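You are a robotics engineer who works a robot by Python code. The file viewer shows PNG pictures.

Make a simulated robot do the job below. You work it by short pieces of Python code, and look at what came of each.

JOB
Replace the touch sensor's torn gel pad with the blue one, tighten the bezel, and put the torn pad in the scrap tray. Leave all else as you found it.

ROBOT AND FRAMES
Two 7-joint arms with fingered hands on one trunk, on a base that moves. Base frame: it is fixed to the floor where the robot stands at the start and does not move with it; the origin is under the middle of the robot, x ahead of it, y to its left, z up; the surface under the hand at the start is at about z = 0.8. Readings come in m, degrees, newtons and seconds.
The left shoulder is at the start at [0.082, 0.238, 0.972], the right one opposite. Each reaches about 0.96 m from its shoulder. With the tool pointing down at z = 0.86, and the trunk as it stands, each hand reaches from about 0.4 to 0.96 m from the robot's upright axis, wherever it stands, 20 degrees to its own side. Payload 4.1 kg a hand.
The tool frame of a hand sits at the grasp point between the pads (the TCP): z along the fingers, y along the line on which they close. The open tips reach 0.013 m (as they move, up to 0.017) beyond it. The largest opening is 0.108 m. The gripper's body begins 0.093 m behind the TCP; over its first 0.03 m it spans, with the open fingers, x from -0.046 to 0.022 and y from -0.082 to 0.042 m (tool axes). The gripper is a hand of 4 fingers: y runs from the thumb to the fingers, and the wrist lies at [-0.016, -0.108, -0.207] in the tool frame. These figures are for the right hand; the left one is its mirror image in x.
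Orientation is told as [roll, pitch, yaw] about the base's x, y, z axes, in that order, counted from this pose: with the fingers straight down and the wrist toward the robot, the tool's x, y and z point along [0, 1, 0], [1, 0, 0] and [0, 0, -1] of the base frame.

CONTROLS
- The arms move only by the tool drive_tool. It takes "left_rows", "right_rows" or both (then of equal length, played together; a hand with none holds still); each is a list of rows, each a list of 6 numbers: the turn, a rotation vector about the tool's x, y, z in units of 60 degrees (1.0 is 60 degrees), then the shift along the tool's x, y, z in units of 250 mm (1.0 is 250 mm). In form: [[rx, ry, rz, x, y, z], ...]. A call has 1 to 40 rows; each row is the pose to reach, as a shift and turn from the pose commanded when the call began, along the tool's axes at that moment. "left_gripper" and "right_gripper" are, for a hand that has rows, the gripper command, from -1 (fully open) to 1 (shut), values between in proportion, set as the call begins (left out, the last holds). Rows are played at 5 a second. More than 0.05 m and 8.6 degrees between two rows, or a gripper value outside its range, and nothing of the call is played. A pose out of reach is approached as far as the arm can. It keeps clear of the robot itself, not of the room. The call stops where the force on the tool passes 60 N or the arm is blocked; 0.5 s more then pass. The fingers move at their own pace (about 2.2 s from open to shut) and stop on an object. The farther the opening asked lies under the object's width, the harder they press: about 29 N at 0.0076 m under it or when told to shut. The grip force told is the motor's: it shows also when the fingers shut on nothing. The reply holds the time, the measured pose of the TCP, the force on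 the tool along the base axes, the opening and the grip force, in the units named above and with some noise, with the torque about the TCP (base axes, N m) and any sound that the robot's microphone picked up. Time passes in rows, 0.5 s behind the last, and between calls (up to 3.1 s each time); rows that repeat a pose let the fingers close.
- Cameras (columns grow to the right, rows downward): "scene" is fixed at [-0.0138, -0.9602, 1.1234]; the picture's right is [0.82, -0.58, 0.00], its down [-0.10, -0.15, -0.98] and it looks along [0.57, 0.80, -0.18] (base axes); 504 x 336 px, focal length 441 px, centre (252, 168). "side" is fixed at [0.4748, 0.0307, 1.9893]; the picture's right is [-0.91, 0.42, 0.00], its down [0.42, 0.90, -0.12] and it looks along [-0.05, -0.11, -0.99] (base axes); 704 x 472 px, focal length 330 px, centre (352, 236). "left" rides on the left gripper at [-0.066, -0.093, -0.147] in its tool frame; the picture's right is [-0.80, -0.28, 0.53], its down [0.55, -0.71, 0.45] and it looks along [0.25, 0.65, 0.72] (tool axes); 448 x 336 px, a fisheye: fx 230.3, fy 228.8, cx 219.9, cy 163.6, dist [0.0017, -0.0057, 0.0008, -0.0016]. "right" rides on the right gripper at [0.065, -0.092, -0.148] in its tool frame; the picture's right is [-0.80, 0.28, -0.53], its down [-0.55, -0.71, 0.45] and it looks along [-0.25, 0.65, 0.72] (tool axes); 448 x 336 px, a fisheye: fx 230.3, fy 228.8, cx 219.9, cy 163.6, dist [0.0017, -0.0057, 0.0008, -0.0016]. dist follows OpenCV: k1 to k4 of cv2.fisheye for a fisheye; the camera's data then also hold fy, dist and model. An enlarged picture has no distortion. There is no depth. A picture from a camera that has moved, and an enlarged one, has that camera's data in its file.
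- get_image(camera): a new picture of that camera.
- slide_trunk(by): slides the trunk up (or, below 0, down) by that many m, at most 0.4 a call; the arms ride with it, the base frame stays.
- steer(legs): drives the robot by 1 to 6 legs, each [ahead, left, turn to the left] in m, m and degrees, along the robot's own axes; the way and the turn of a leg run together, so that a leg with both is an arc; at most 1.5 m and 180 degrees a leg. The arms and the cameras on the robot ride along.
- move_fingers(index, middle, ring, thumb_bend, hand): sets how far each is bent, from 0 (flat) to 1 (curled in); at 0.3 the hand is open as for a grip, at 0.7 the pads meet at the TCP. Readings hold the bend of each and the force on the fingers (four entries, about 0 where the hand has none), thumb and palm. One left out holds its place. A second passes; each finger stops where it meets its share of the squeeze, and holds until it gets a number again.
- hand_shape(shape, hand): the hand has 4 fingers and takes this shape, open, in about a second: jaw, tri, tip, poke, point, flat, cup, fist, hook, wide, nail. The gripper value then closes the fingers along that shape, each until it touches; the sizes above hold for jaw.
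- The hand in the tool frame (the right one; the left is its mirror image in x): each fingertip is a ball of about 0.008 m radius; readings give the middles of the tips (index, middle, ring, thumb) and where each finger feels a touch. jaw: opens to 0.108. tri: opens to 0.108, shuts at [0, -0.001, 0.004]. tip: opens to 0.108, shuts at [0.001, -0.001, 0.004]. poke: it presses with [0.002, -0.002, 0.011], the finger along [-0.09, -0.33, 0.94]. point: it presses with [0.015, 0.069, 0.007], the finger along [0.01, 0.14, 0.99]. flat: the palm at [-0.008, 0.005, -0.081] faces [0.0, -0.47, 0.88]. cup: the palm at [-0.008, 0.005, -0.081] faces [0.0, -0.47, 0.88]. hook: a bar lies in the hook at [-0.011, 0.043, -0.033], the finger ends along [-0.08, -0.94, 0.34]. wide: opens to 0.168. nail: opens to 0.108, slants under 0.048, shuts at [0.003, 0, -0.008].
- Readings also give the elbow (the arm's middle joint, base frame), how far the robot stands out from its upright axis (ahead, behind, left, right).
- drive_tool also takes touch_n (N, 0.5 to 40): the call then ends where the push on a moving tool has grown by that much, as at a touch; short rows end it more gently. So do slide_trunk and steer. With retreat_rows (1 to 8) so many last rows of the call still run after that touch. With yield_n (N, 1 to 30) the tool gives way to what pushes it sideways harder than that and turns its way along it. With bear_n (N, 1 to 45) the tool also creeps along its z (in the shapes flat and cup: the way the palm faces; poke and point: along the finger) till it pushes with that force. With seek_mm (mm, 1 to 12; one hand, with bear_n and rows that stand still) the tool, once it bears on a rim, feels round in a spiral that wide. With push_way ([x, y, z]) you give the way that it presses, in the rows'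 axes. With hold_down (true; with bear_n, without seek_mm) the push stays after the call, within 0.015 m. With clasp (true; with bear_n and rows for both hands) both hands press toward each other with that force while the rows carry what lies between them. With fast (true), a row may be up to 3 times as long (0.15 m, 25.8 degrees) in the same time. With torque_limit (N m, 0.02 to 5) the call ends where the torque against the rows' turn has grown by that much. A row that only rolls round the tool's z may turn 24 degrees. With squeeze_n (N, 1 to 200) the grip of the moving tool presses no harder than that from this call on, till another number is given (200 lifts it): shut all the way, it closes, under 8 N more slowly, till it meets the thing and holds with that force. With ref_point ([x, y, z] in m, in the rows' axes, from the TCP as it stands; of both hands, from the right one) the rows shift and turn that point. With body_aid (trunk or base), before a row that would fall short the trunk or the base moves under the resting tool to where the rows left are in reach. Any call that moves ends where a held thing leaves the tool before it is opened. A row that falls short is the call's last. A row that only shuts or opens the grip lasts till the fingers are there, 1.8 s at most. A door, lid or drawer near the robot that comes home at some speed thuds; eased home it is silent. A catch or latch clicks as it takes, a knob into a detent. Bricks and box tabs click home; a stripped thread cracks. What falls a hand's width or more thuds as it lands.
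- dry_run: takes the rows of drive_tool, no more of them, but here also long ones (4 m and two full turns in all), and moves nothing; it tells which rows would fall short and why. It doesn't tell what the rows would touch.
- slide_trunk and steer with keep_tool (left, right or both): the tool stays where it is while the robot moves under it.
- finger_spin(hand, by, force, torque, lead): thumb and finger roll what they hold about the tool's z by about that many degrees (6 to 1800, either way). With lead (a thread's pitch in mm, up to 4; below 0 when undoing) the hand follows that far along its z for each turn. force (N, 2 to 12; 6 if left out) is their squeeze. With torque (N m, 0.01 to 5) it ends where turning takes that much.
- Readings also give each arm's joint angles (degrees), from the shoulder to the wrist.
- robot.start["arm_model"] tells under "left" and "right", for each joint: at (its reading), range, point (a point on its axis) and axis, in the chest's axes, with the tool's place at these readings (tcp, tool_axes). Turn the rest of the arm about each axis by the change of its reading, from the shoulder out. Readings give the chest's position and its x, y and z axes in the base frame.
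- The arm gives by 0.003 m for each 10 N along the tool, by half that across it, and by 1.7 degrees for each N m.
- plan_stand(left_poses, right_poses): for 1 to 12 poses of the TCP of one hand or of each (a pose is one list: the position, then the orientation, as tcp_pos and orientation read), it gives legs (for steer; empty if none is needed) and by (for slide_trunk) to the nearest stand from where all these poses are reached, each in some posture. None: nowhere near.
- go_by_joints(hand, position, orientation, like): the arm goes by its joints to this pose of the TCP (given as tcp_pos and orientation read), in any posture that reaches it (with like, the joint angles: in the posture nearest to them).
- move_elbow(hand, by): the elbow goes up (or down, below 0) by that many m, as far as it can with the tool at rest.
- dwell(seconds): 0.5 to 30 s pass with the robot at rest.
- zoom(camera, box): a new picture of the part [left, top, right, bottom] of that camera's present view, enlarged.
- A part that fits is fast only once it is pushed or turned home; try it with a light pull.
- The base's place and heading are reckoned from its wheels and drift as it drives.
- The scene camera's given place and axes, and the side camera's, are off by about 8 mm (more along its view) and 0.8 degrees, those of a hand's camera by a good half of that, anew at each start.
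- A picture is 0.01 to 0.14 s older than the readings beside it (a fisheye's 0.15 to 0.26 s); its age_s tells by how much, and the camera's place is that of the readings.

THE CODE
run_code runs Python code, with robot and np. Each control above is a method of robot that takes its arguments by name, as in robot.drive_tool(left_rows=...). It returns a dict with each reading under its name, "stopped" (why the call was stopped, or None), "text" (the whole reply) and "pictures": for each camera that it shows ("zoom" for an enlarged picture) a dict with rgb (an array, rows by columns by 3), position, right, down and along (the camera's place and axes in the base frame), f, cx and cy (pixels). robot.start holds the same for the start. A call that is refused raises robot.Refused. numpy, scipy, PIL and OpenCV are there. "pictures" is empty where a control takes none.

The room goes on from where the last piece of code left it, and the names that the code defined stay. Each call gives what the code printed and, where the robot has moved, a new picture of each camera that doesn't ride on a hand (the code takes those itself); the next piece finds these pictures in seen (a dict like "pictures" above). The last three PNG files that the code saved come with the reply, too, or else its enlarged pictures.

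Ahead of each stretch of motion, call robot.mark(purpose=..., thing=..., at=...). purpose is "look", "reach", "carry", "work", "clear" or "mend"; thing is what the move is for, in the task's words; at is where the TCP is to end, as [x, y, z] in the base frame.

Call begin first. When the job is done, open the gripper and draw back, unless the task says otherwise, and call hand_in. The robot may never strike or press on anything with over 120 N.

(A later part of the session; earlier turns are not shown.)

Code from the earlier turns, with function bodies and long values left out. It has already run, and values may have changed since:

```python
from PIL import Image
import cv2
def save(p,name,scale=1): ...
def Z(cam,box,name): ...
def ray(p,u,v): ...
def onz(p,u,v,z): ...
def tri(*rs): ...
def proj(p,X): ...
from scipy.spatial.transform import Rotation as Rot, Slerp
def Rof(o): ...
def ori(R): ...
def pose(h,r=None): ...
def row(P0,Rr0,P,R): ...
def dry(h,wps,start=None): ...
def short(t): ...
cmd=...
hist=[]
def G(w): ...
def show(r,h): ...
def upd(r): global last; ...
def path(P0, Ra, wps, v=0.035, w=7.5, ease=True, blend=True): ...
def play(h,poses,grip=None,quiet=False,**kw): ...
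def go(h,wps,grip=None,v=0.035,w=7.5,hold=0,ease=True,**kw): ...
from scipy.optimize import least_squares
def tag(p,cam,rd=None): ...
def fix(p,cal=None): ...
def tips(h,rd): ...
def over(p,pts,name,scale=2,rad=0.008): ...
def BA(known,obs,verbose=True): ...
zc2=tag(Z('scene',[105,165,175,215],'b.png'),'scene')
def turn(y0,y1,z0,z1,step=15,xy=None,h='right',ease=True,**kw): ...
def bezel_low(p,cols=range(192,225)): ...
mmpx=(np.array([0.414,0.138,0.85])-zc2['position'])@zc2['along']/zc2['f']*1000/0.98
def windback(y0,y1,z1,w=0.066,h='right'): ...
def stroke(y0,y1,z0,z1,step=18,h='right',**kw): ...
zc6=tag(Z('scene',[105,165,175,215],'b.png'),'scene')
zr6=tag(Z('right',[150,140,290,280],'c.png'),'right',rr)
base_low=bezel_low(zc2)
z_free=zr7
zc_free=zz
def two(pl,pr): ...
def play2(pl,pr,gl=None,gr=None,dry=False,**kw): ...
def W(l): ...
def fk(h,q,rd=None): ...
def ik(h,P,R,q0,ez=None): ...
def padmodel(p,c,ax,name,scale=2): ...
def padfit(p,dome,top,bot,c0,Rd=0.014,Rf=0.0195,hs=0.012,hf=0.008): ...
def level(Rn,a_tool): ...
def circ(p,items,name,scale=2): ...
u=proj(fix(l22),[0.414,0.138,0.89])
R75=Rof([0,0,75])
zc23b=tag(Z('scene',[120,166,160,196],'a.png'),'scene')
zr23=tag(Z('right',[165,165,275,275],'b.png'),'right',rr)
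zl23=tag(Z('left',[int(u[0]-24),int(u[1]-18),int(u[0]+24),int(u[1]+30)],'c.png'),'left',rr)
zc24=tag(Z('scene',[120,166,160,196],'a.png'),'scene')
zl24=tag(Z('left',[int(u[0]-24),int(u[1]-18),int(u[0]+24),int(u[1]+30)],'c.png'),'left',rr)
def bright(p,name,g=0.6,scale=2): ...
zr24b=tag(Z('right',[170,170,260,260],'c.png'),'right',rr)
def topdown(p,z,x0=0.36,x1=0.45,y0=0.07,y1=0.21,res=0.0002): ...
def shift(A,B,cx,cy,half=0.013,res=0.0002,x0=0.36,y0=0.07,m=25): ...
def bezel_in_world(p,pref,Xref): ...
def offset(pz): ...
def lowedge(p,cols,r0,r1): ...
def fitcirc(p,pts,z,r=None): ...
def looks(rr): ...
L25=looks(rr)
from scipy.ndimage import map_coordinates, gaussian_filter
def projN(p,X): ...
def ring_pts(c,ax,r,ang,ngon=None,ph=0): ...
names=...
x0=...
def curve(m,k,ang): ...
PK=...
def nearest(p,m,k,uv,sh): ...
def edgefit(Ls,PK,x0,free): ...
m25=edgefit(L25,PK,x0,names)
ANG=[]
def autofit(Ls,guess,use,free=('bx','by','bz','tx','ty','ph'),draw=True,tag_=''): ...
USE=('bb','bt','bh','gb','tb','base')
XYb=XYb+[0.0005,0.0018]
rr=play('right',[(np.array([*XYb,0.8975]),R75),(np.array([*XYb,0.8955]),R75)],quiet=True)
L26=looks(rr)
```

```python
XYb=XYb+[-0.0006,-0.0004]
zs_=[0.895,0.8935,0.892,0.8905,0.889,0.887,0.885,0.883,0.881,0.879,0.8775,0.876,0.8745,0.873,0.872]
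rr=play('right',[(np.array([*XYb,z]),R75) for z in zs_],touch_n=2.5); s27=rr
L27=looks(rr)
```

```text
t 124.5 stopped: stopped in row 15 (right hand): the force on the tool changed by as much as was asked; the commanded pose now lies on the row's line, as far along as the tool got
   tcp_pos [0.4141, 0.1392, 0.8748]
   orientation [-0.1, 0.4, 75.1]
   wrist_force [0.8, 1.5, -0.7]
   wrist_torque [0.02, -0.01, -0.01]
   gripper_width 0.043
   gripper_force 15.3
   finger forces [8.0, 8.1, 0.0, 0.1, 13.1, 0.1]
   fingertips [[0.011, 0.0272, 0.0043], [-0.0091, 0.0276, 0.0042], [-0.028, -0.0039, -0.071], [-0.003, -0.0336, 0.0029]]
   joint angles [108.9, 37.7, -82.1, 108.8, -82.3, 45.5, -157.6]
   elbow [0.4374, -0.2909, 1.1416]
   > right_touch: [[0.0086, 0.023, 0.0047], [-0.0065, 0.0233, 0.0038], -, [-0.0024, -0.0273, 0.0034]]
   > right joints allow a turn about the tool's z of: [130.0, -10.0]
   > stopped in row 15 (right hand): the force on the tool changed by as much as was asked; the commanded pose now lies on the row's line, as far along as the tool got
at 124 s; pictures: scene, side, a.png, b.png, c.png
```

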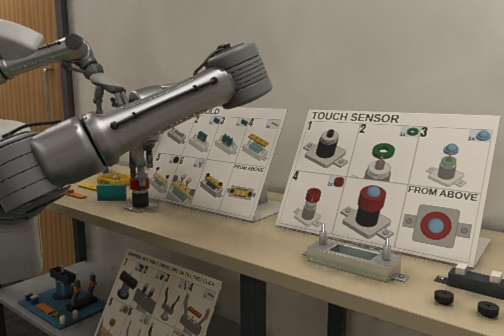

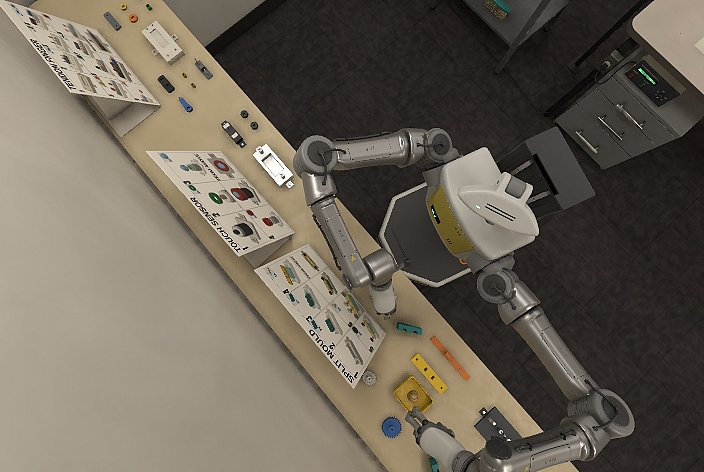

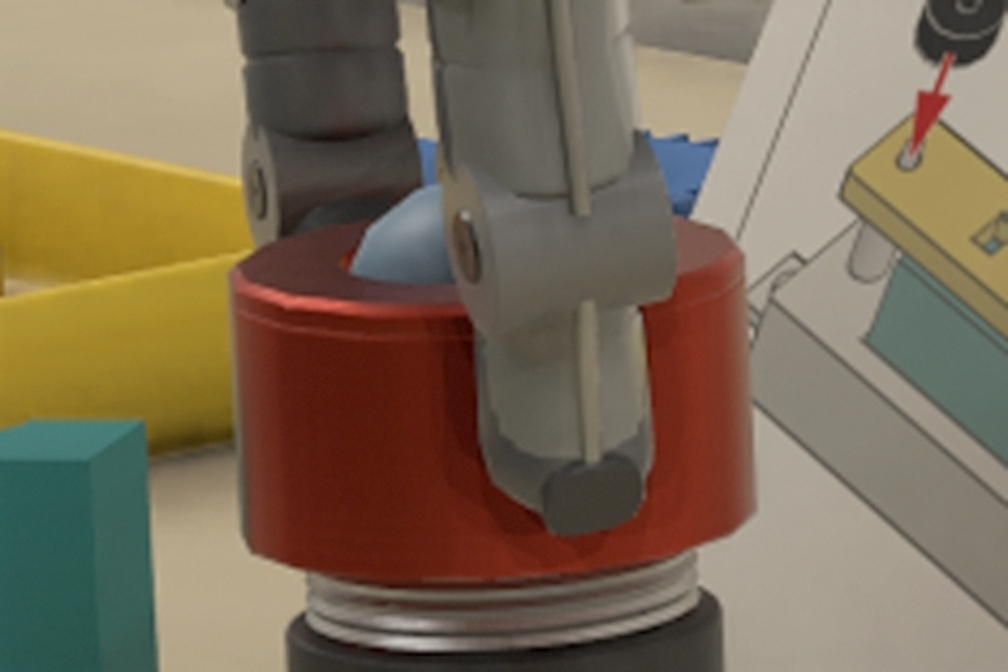

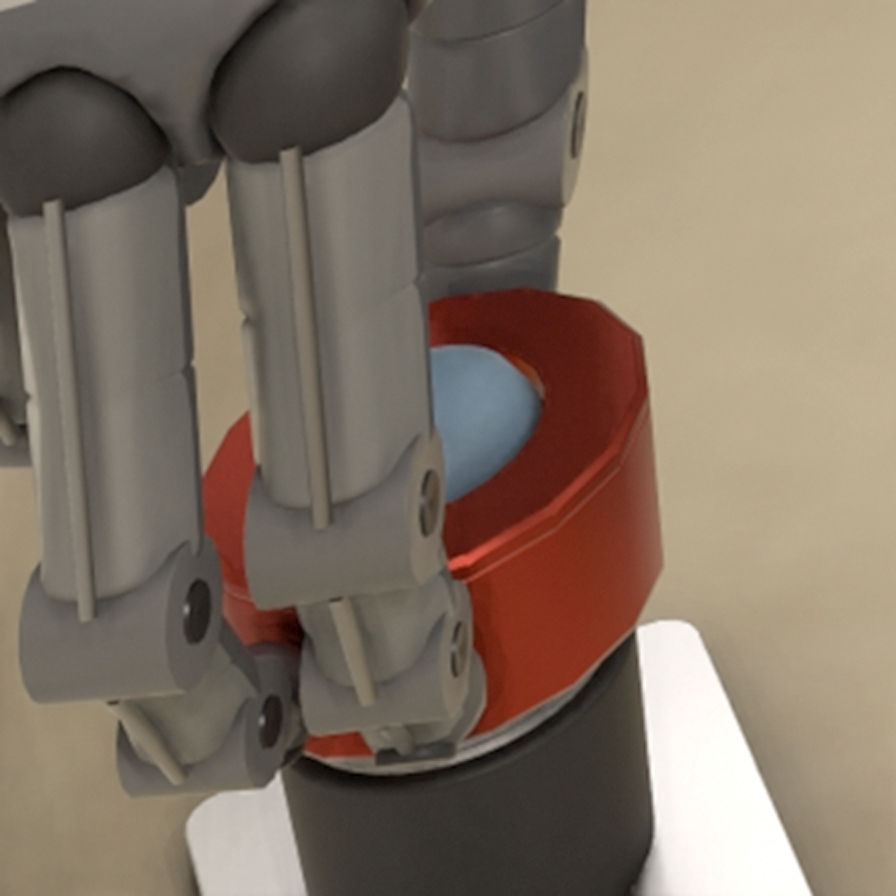

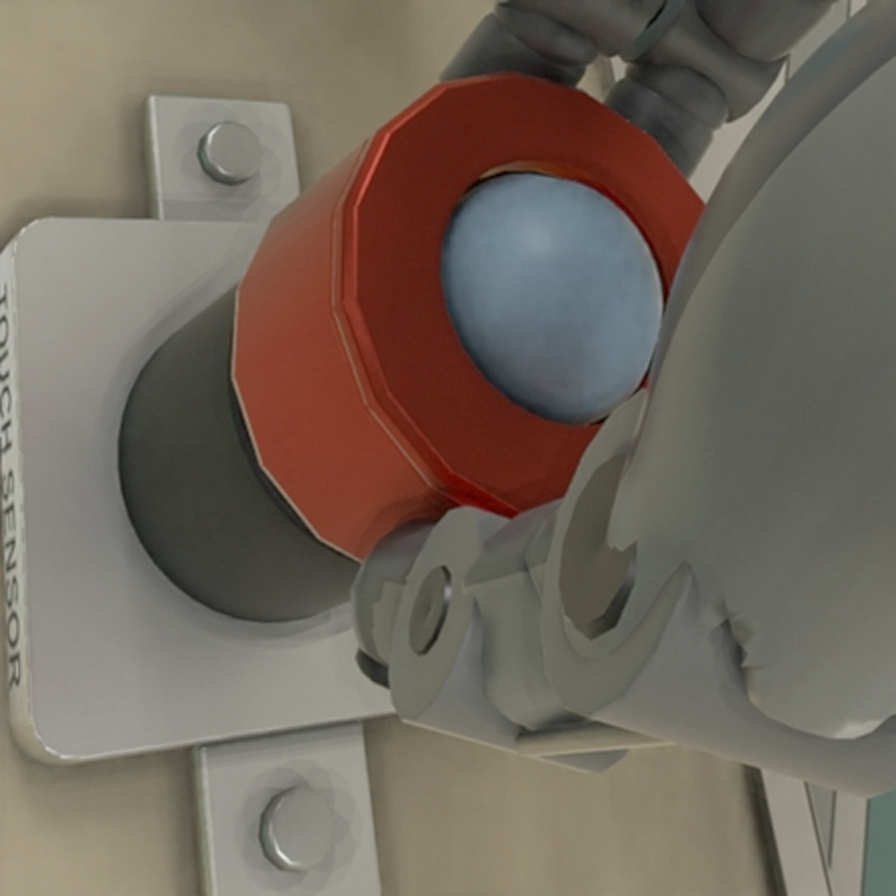

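```python
cmd['right']=(np.array([*XYb,0.8745]),R75)
C0=np.array([0.4145,0.1386])
def xy_at(y,k=0.0015): return C0+k*np.array([np.cos(np.radians(y)),np.sin(np.radians(y))])
def arc(y0,y1,z0,z1,step,first=None):
    n=int(np.ceil(abs(y1-y0)/step)); sp=np.ones(n+1); sp[0]=0.5; sp[-1]=0.5; s=np.cumsum(sp)/sp.sum()
    return [(np.array([*xy_at(y0+(y1-y0)*t),z0+(z1-z0)*t]),Rof([0,0,y0+(y1-y0)*t])) for t in s]
def risenow(name='a.png'):
    p=tag(Z('scene',[105,165,175,215],name),'scene'); return (base_low-bezel_low(p))*mmpx,p
print('before',risenow()[0])
robot.mark(purpose='work',thing='bezel',at=[0.4153,0.1373,0.873])
rr=play('right',arc(75,-60,0.8733,0.8724,11),torque_limit=0.25); s28=rr
print('after',risenow()[0])
zr28=tag(Z('right',[150,140,290,280],'b.png'),'right',rr)
zl28=tag(Z('left',[int(u[0]-22),int(u[1]-12),int(u[0]+22),int(u[1]+32)],'c.png'),'left',rr)
```

```text
before 6.217261738114333
t 127.8 stopped: None
   tcp_pos [0.4135, 0.1377, 0.8727]
   orientation [-0.3, -0.3, -59.9]
   wrist_force [-1.9, 0.0, 1.4]
   wrist_torque [0.02, 0.02, 0.04]
   gripper_width 0.0431
   gripper_force 14.5
   finger forces [7.9, 7.4, 0.1, 0.0, 14.5, 0.0]
   fingertips [[0.011, 0.0272, 0.0043], [-0.0091, 0.0276, 0.0042], [-0.028, -0.0039, -0.071], [-0.003, -0.0336, 0.0029]]
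   joint angles [133.6, 10.2, -98.6, 86.2, -64.1, 96.3, -30.7]
   elbow [0.3606, -0.0802, 1.2215]
   > right_touch: [[0.0091, 0.0235, 0.0038], [-0.0071, 0.0233, 0.0034], -, [-0.0016, -0.0269, 0.0032]]
   > right joints allow a turn about the tool's z of: [0.0, -140.0]
after 5.667631104076238
at 128 s; pictures: scene, side, a.png, b.png, c.png
```

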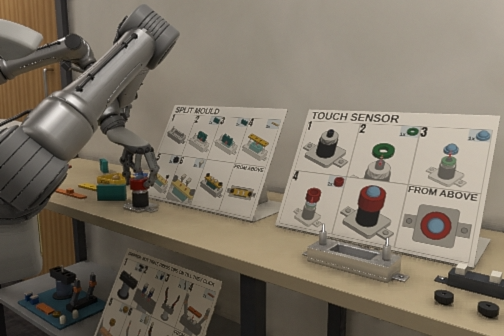

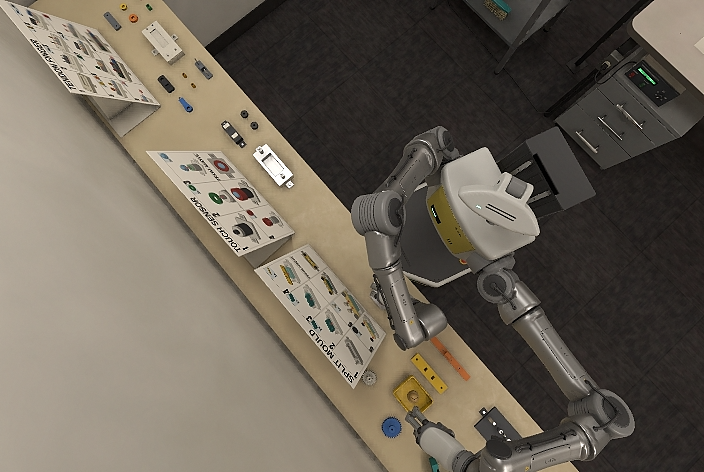

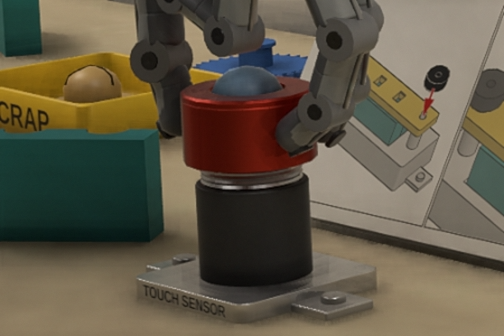

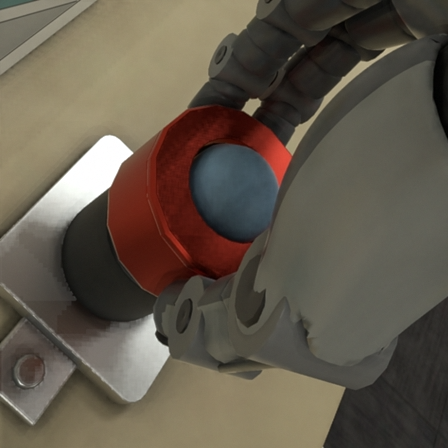

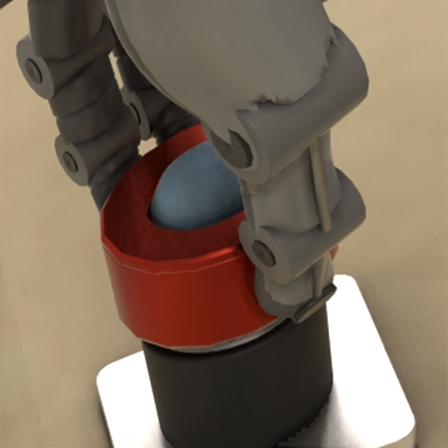

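```python
C0=np.array([0.4143,0.1387])
def back_cw(y0,y1,z1,w=0.066):
    P,R=cmd['right']; ps=[(P,R)]+arc(y0,y1,P[2],z1,21)
    return play('right',ps,grip=G(w),quiet=True)
def stroke_cw(y0,y1,z0,z1,step=18,**kw):
    P,R=cmd['right']; return play('right',[(P,R)]+arc(y0,y1,z0,z1,step),grip=1.0,quiet=True,**kw)
rise=5.6; done=135
for k in range(6):
    z0=0.868+rise/1000
    rr=back_cw(-60,75,z0)
    rr=stroke_cw(75,-60,z0,z0-0.0012,torque_limit=0.2)
    done+=135; new,p=risenow()
    print(done,rr['stopped'],rr['right_tcp_pos'],rr['right_orientation'],rr['right_wrist_force'],rr['right_wrist_torque'],'rise',round(new,2),[l for l in rr['text'].split('\n') if 'sound' in l or 'heard' in l])
    d=rise-new; rise=new
    if rr['stopped'] or d<0.25: break
show(rr,'right')
zr29=tag(Z('right',[150,140,290,280],'b.png'),'right',rr)
```

```text
270 None [0.4149, 0.1374, 0.8735] [-0.4, -0.2, -59.8] [1.4, -1.2, 1.4] [0.05, 0.03, 0.02] rise 4.81 []
405 None [0.4143, 0.137, 0.873] [0.0, -0.5, -59.7] [0.1, -3.0, 1.1] [0.0, -0.01, 0.04] rise 3.93 []
540 None [0.4144, 0.1379, 0.8709] [0.2, -0.3, -60.2] [-1.9, -0.3, 1.2] [0.03, -0.01, 0.03] rise 3.46 []
675 None [0.4134, 0.1383, 0.8695] [0.0, -0.4, -60.0] [1.1, 1.3, -0.6] [0.04, -0.01, 0.02] rise 2.61 []
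810 None [0.4138, 0.138, 0.8695] [0.2, -0.1, -59.7] [-0.6, -1.5, 0.7] [0.06, 0.01, 0.06] rise 1.78 []
945 None [0.4135, 0.1385, 0.8685] [0.0, -0.2, -60.0] [-1.2, -0.3, 2.6] [-0.01, 0.03, 0.03] rise 1.02 []
t 168.3 stopped: None
   tcp_pos [0.4135, 0.1385, 0.8685]
   orientation [0.0, -0.2, -60.0]
   wrist_force [-1.2, -0.3, 2.6]
   wrist_torque [-0.01, 0.03, 0.03]
   gripper_width 0.0425
   gripper_force 15.0
   finger forces [7.8, 7.6, 0.0, 0.1, 15.4, 0.0]
   fingertips [[0.0098, 0.028, 0.0036], [-0.0104, 0.0287, 0.004], [-0.0278, -0.0049, -0.0707], [-0.0023, -0.0332, 0.003]]
   joint angles [133.2, 10.1, -98.5, 86.4, -64.5, 96.0, -30.2]
   elbow [0.3644, -0.0791, 1.2213]
   > right_touch: [[0.0084, 0.0227, 0.004], [-0.0074, 0.0229, 0.0039], -, [-0.0019, -0.0269, 0.0034]]
   > right joints allow a turn about the tool's z of: [10.0, -140.0]
at 168 s; pictures: scene, side, a.png, b.png
```

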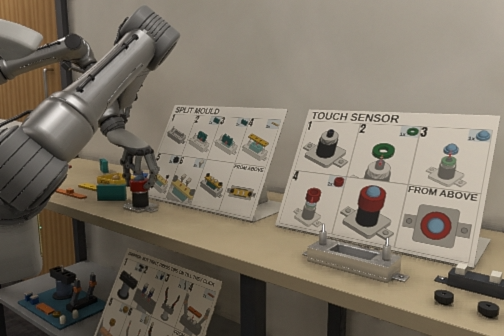

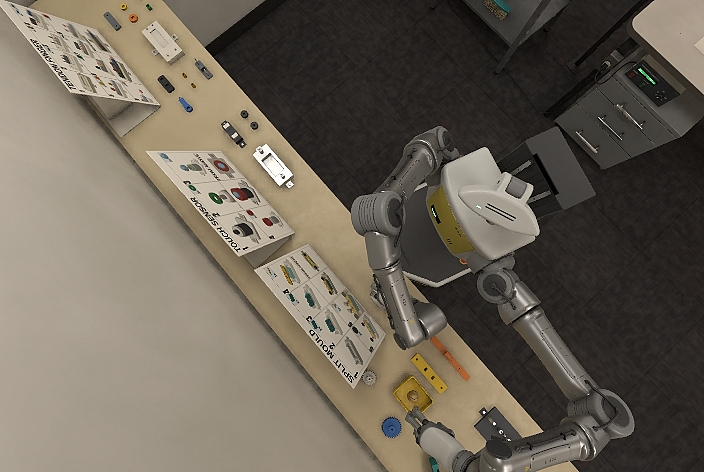

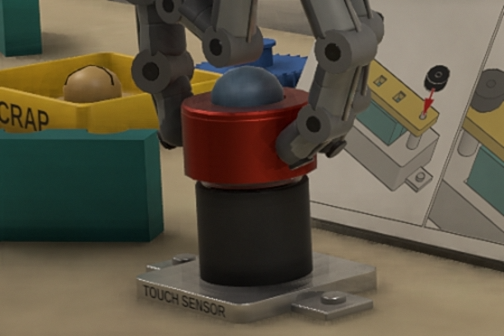

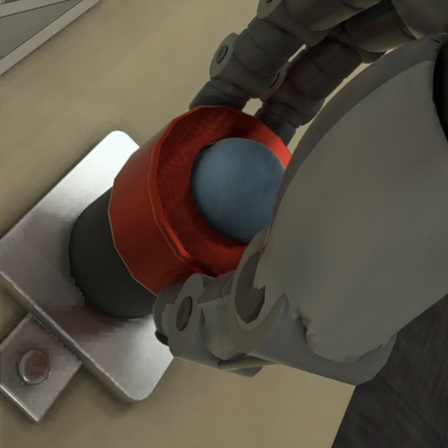

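```python
z0=0.868+rise/1000
rr=back_cw(-60,75,z0)
rr=stroke_cw(75,-60,z0,z0-0.0011,step=12,torque_limit=0.18)
done+=135; rise,p=risenow(); print(done,rr['stopped'],rr['right_orientation'],rr['right_wrist_force'],rr['right_wrist_torque'],'rise',round(rise,2))
if not rr['stopped']:
    z0=0.868+rise/1000
    rr=back_cw(-60,60,z0)
    rr=stroke_cw(60,-55,z0,z0-0.0008,step=4.5,torque_limit=0.25,squeeze_n=25)
    rise,p=risenow(); print('rise',rise)
show(rr,'right')
zr30=tag(Z('right',[150,140,290,280],'b.png'),'right',rr)
```

```text
1080 None [0.0, -0.3, -59.7] [-1.8, 0.2, 1.7] [0.0, 0.04, 0.04] rise 0.19
Traceback (most recent call last):
  File "code53", line 10, in <module>
    rise,p=risenow(); print('rise',rise)
           ~~~~~~~^^
  File "code51", line 9, in risenow
    p=tag(Z('scene',[105,165,175,215],name),'scene'); return (base_low-bezel_low(p))*mmpx,p
                                                                       ~~~~~~~~~^^^
  File "code15", line 7, in bezel_low
    i=np.where(col>th)[0].max(); out.append(140+i+(col[i]-th)/(col[i]-col[i+1]))
                                                                      ~~~^^^^^
IndexError: index 60 is out of bounds for axis 0 with size 60
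at 184 s; pictures: scene, side, a.png
```

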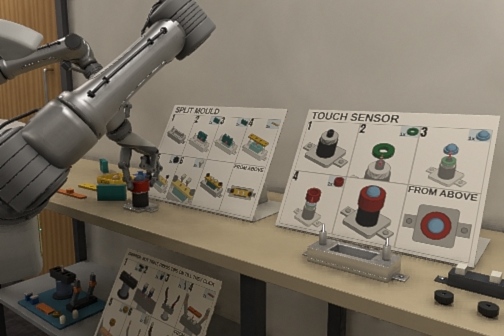

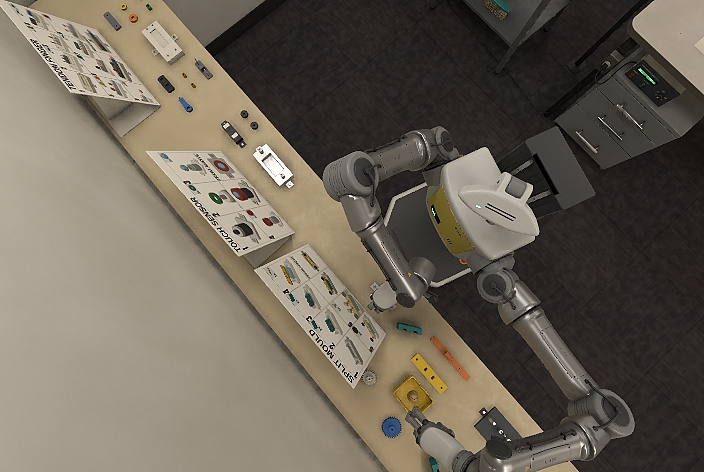

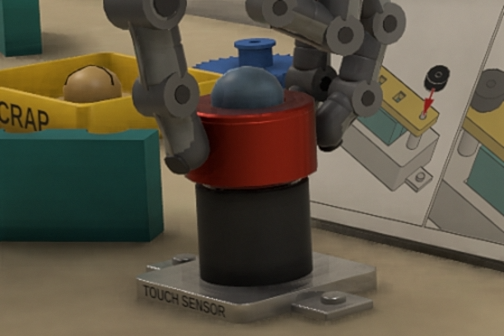

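```python
show(rr,'right'); s30=rr
p30=tag(Z('scene',[105,165,175,215],'a.png'),'scene')
print('rise',(bezel_low(zc2,range(225,275))-bezel_low(p30,range(225,275)))*mmpx)
zr30=tag(Z('right',[150,140,290,280],'b.png'),'right',rr)
```

```text
t 183.8 stopped: stopped in row 13 (right hand): the torque grew by the amount asked; the commanded pose is now the measured one
   tcp_pos [0.4168, 0.1376, 0.8676]
   orientation [-0.3, 0.1, 12.6]
   wrist_force [0.7, -0.2, -1.2]
   wrist_torque [0.03, -0.04, 0.13]
   gripper_width 0.0398
   gripper_force 24.7
   finger forces [12.5, 11.3, 0.1, 0.1, 23.7, 0.1]
   fingertips [[0.0095, 0.0267, 0.0043], [-0.0088, 0.0271, 0.0036], [-0.0267, -0.0038, -0.0706], [-0.0029, -0.0329, 0.0026]]
   joint angles [129.0, 25.8, -90.7, 110.8, -94.9, 68.8, -76.4]
   elbow [0.3829, -0.1835, 1.2386]
   > right_touch: [[0.0082, 0.0227, 0.0044], [-0.0084, 0.0237, 0.0033], -, [-0.0031, -0.027, 0.003]]
   > right joints allow a turn about the tool's z of: [70.0, -70.0]
   > stopped in row 13 (right hand): the torque grew by the amount asked; the commanded pose is now the measured one
rise 0.047510596873930895
at 184 s; pictures: a.png, b.png
```

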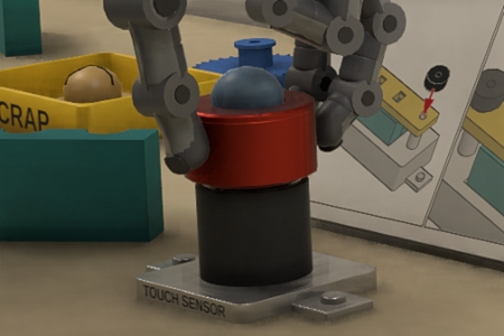

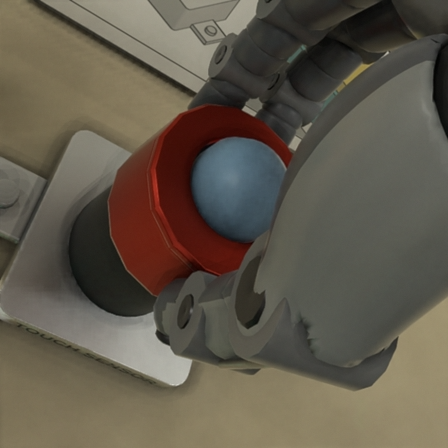

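```python
P,R=cmd['right']
ps=[(P,Rot.from_euler('z',-a,degrees=True).as_matrix()@R) for a in np.arange(1.0,15.1,1.0)]
robot.mark(purpose='work',thing='bezel',at=[float(v) for v in P])
rr=play('right',ps,torque_limit=0.3); s31=rr
p31=tag(Z('scene',[105,165,175,215],'a.png'),'scene')
print('rise',(bezel_low(zc2,range(225,275))-bezel_low(p31,range(225,275)))*mmpx)
zr31=tag(Z('right',[150,140,290,280],'b.png'),'right',rr)
```

```text
t 189.0 stopped: stopped in row 10 (right hand): the torque grew by the amount asked; the commanded pose is now the measured one
   tcp_pos [0.417, 0.1372, 0.8676]
   orientation [-0.4, 0.2, 4.4]
   wrist_force [-1.2, -0.8, -0.3]
   wrist_torque [-0.01, 0.0, 0.29]
   gripper_width 0.0389
   gripper_force 25.1
   finger forces [12.5, 10.5, 0.1, 0.0, 23.4, 0.0]
   fingertips [[0.0114, 0.0273, 0.0038], [-0.0088, 0.0271, 0.0036], [-0.0267, -0.0038, -0.0706], [-0.0029, -0.0329, 0.0026]]
   joint angles [130.3, 23.7, -91.3, 108.9, -92.4, 72.7, -70.0]
   elbow [0.3775, -0.1665, 1.2415]
   > right_touch: [[0.0098, 0.0229, 0.0038], [-0.0086, 0.0232, 0.0043], -, [-0.0034, -0.0281, 0.0031]]
   > right joints allow a turn about the tool's z of: [70.0, -80.0]
   > stopped in row 10 (right hand): the torque grew by the amount asked; the commanded pose is now the measured one
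rise 0.0003422253305556752
at 189 s; pictures: scene, side, a.png, b.png
```

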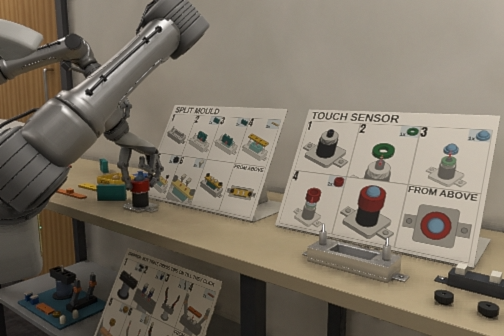

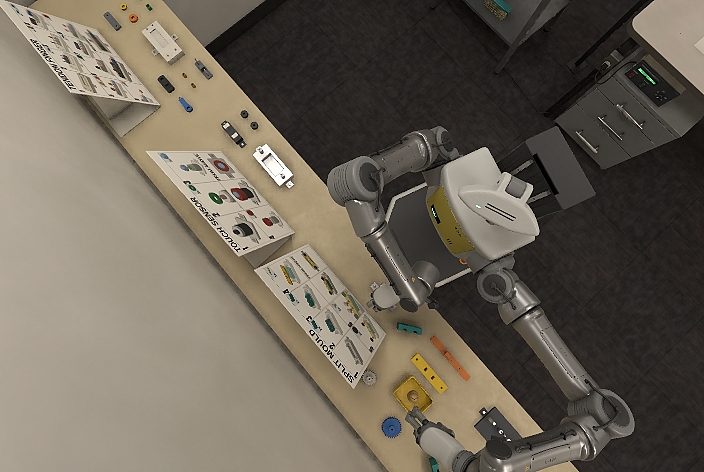

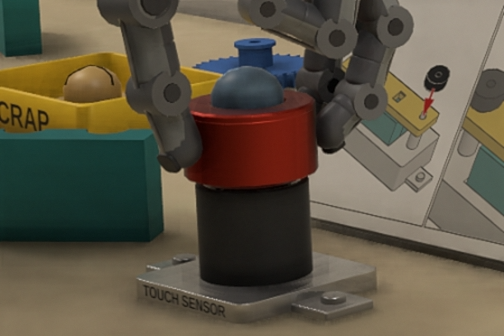

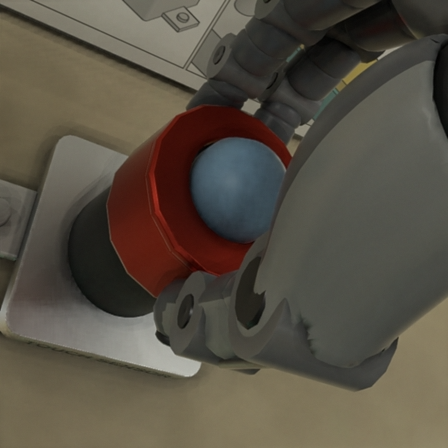

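```python
P,R=cmd['right']
robot.mark(purpose='clear',thing='bezel',at=[0.45,-0.06,1.03])
ps=[(P,R)]+path(P,R,[(P+[0,0,0.07],R),(np.array([0.45,-0.06,1.03]),Rof([0,0,10]))],v=0.028)
rr=play('right',ps,grip=G(0.08))
fa=Z('scene',[110,172,170,216],'a.png')
fb=Z('side',[330,270,490,472],'b.png')
fc=Z('side',[354,276,414,316],'c.png')
print(sorted({l for h in hist for l in h['text'].split('\n') if not l.startswith(('clock','left','right','trunk','robot x','stands','chest','stopped'))}))
```

```text
t 193.3 stopped: None
   tcp_pos [0.4475, -0.0591, 1.0284]
   orientation [0.2, 0.0, 9.4]
   wrist_force [0.3, -0.5, -0.4]
   wrist_torque [-0.01, 0.0, 0.0]
   gripper_width 0.0814
   gripper_force 0.1
   finger forces [0.0, 0.0, 0.0, 0.0, 0.1, 0.1]
   fingertips [[0.0092, 0.047, 0.0051], [-0.0089, 0.0481, 0.0034], [-0.0273, -0.0071, -0.0596], [-0.0055, -0.0475, 0.0026]]
   joint angles [129.6, 64.8, -84.0, 117.1, -79.9, 77.3, -107.3]
   elbow [0.3, -0.427, 1.2487]
   > right joints allow a turn about the tool's z of: [320.0, -50.0]
[]
at 193 s; pictures: scene, side, a.png, b.png, c.png
```

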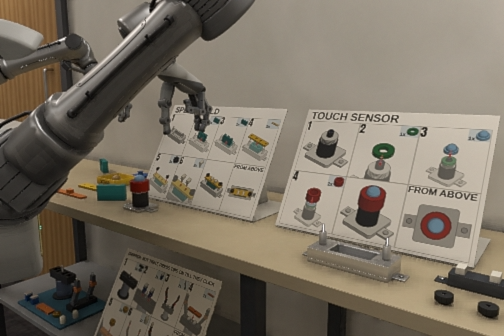

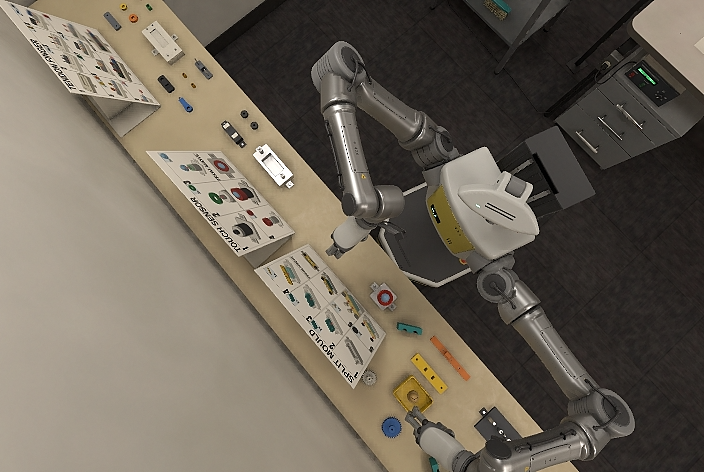

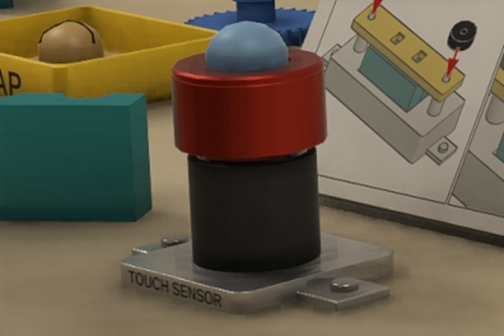

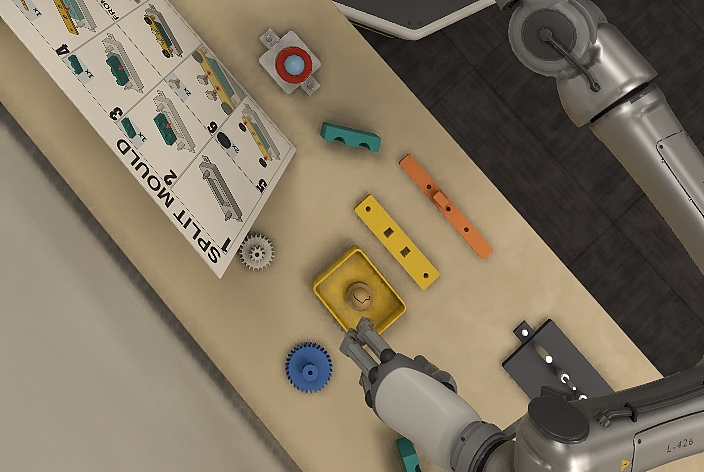

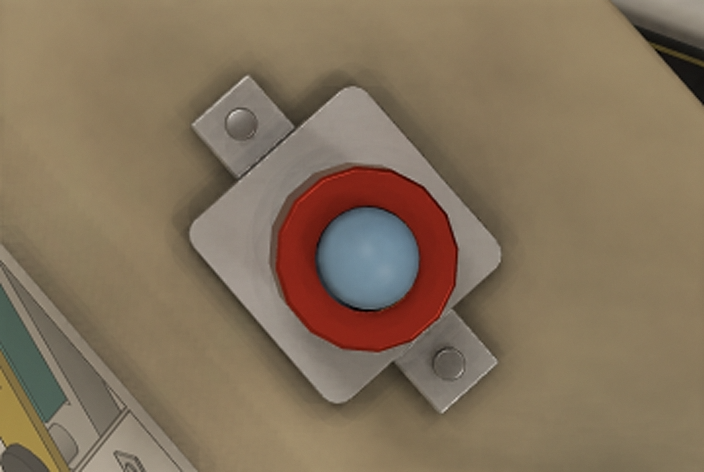

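Request:
hand_in()

```text
Handed in.
```

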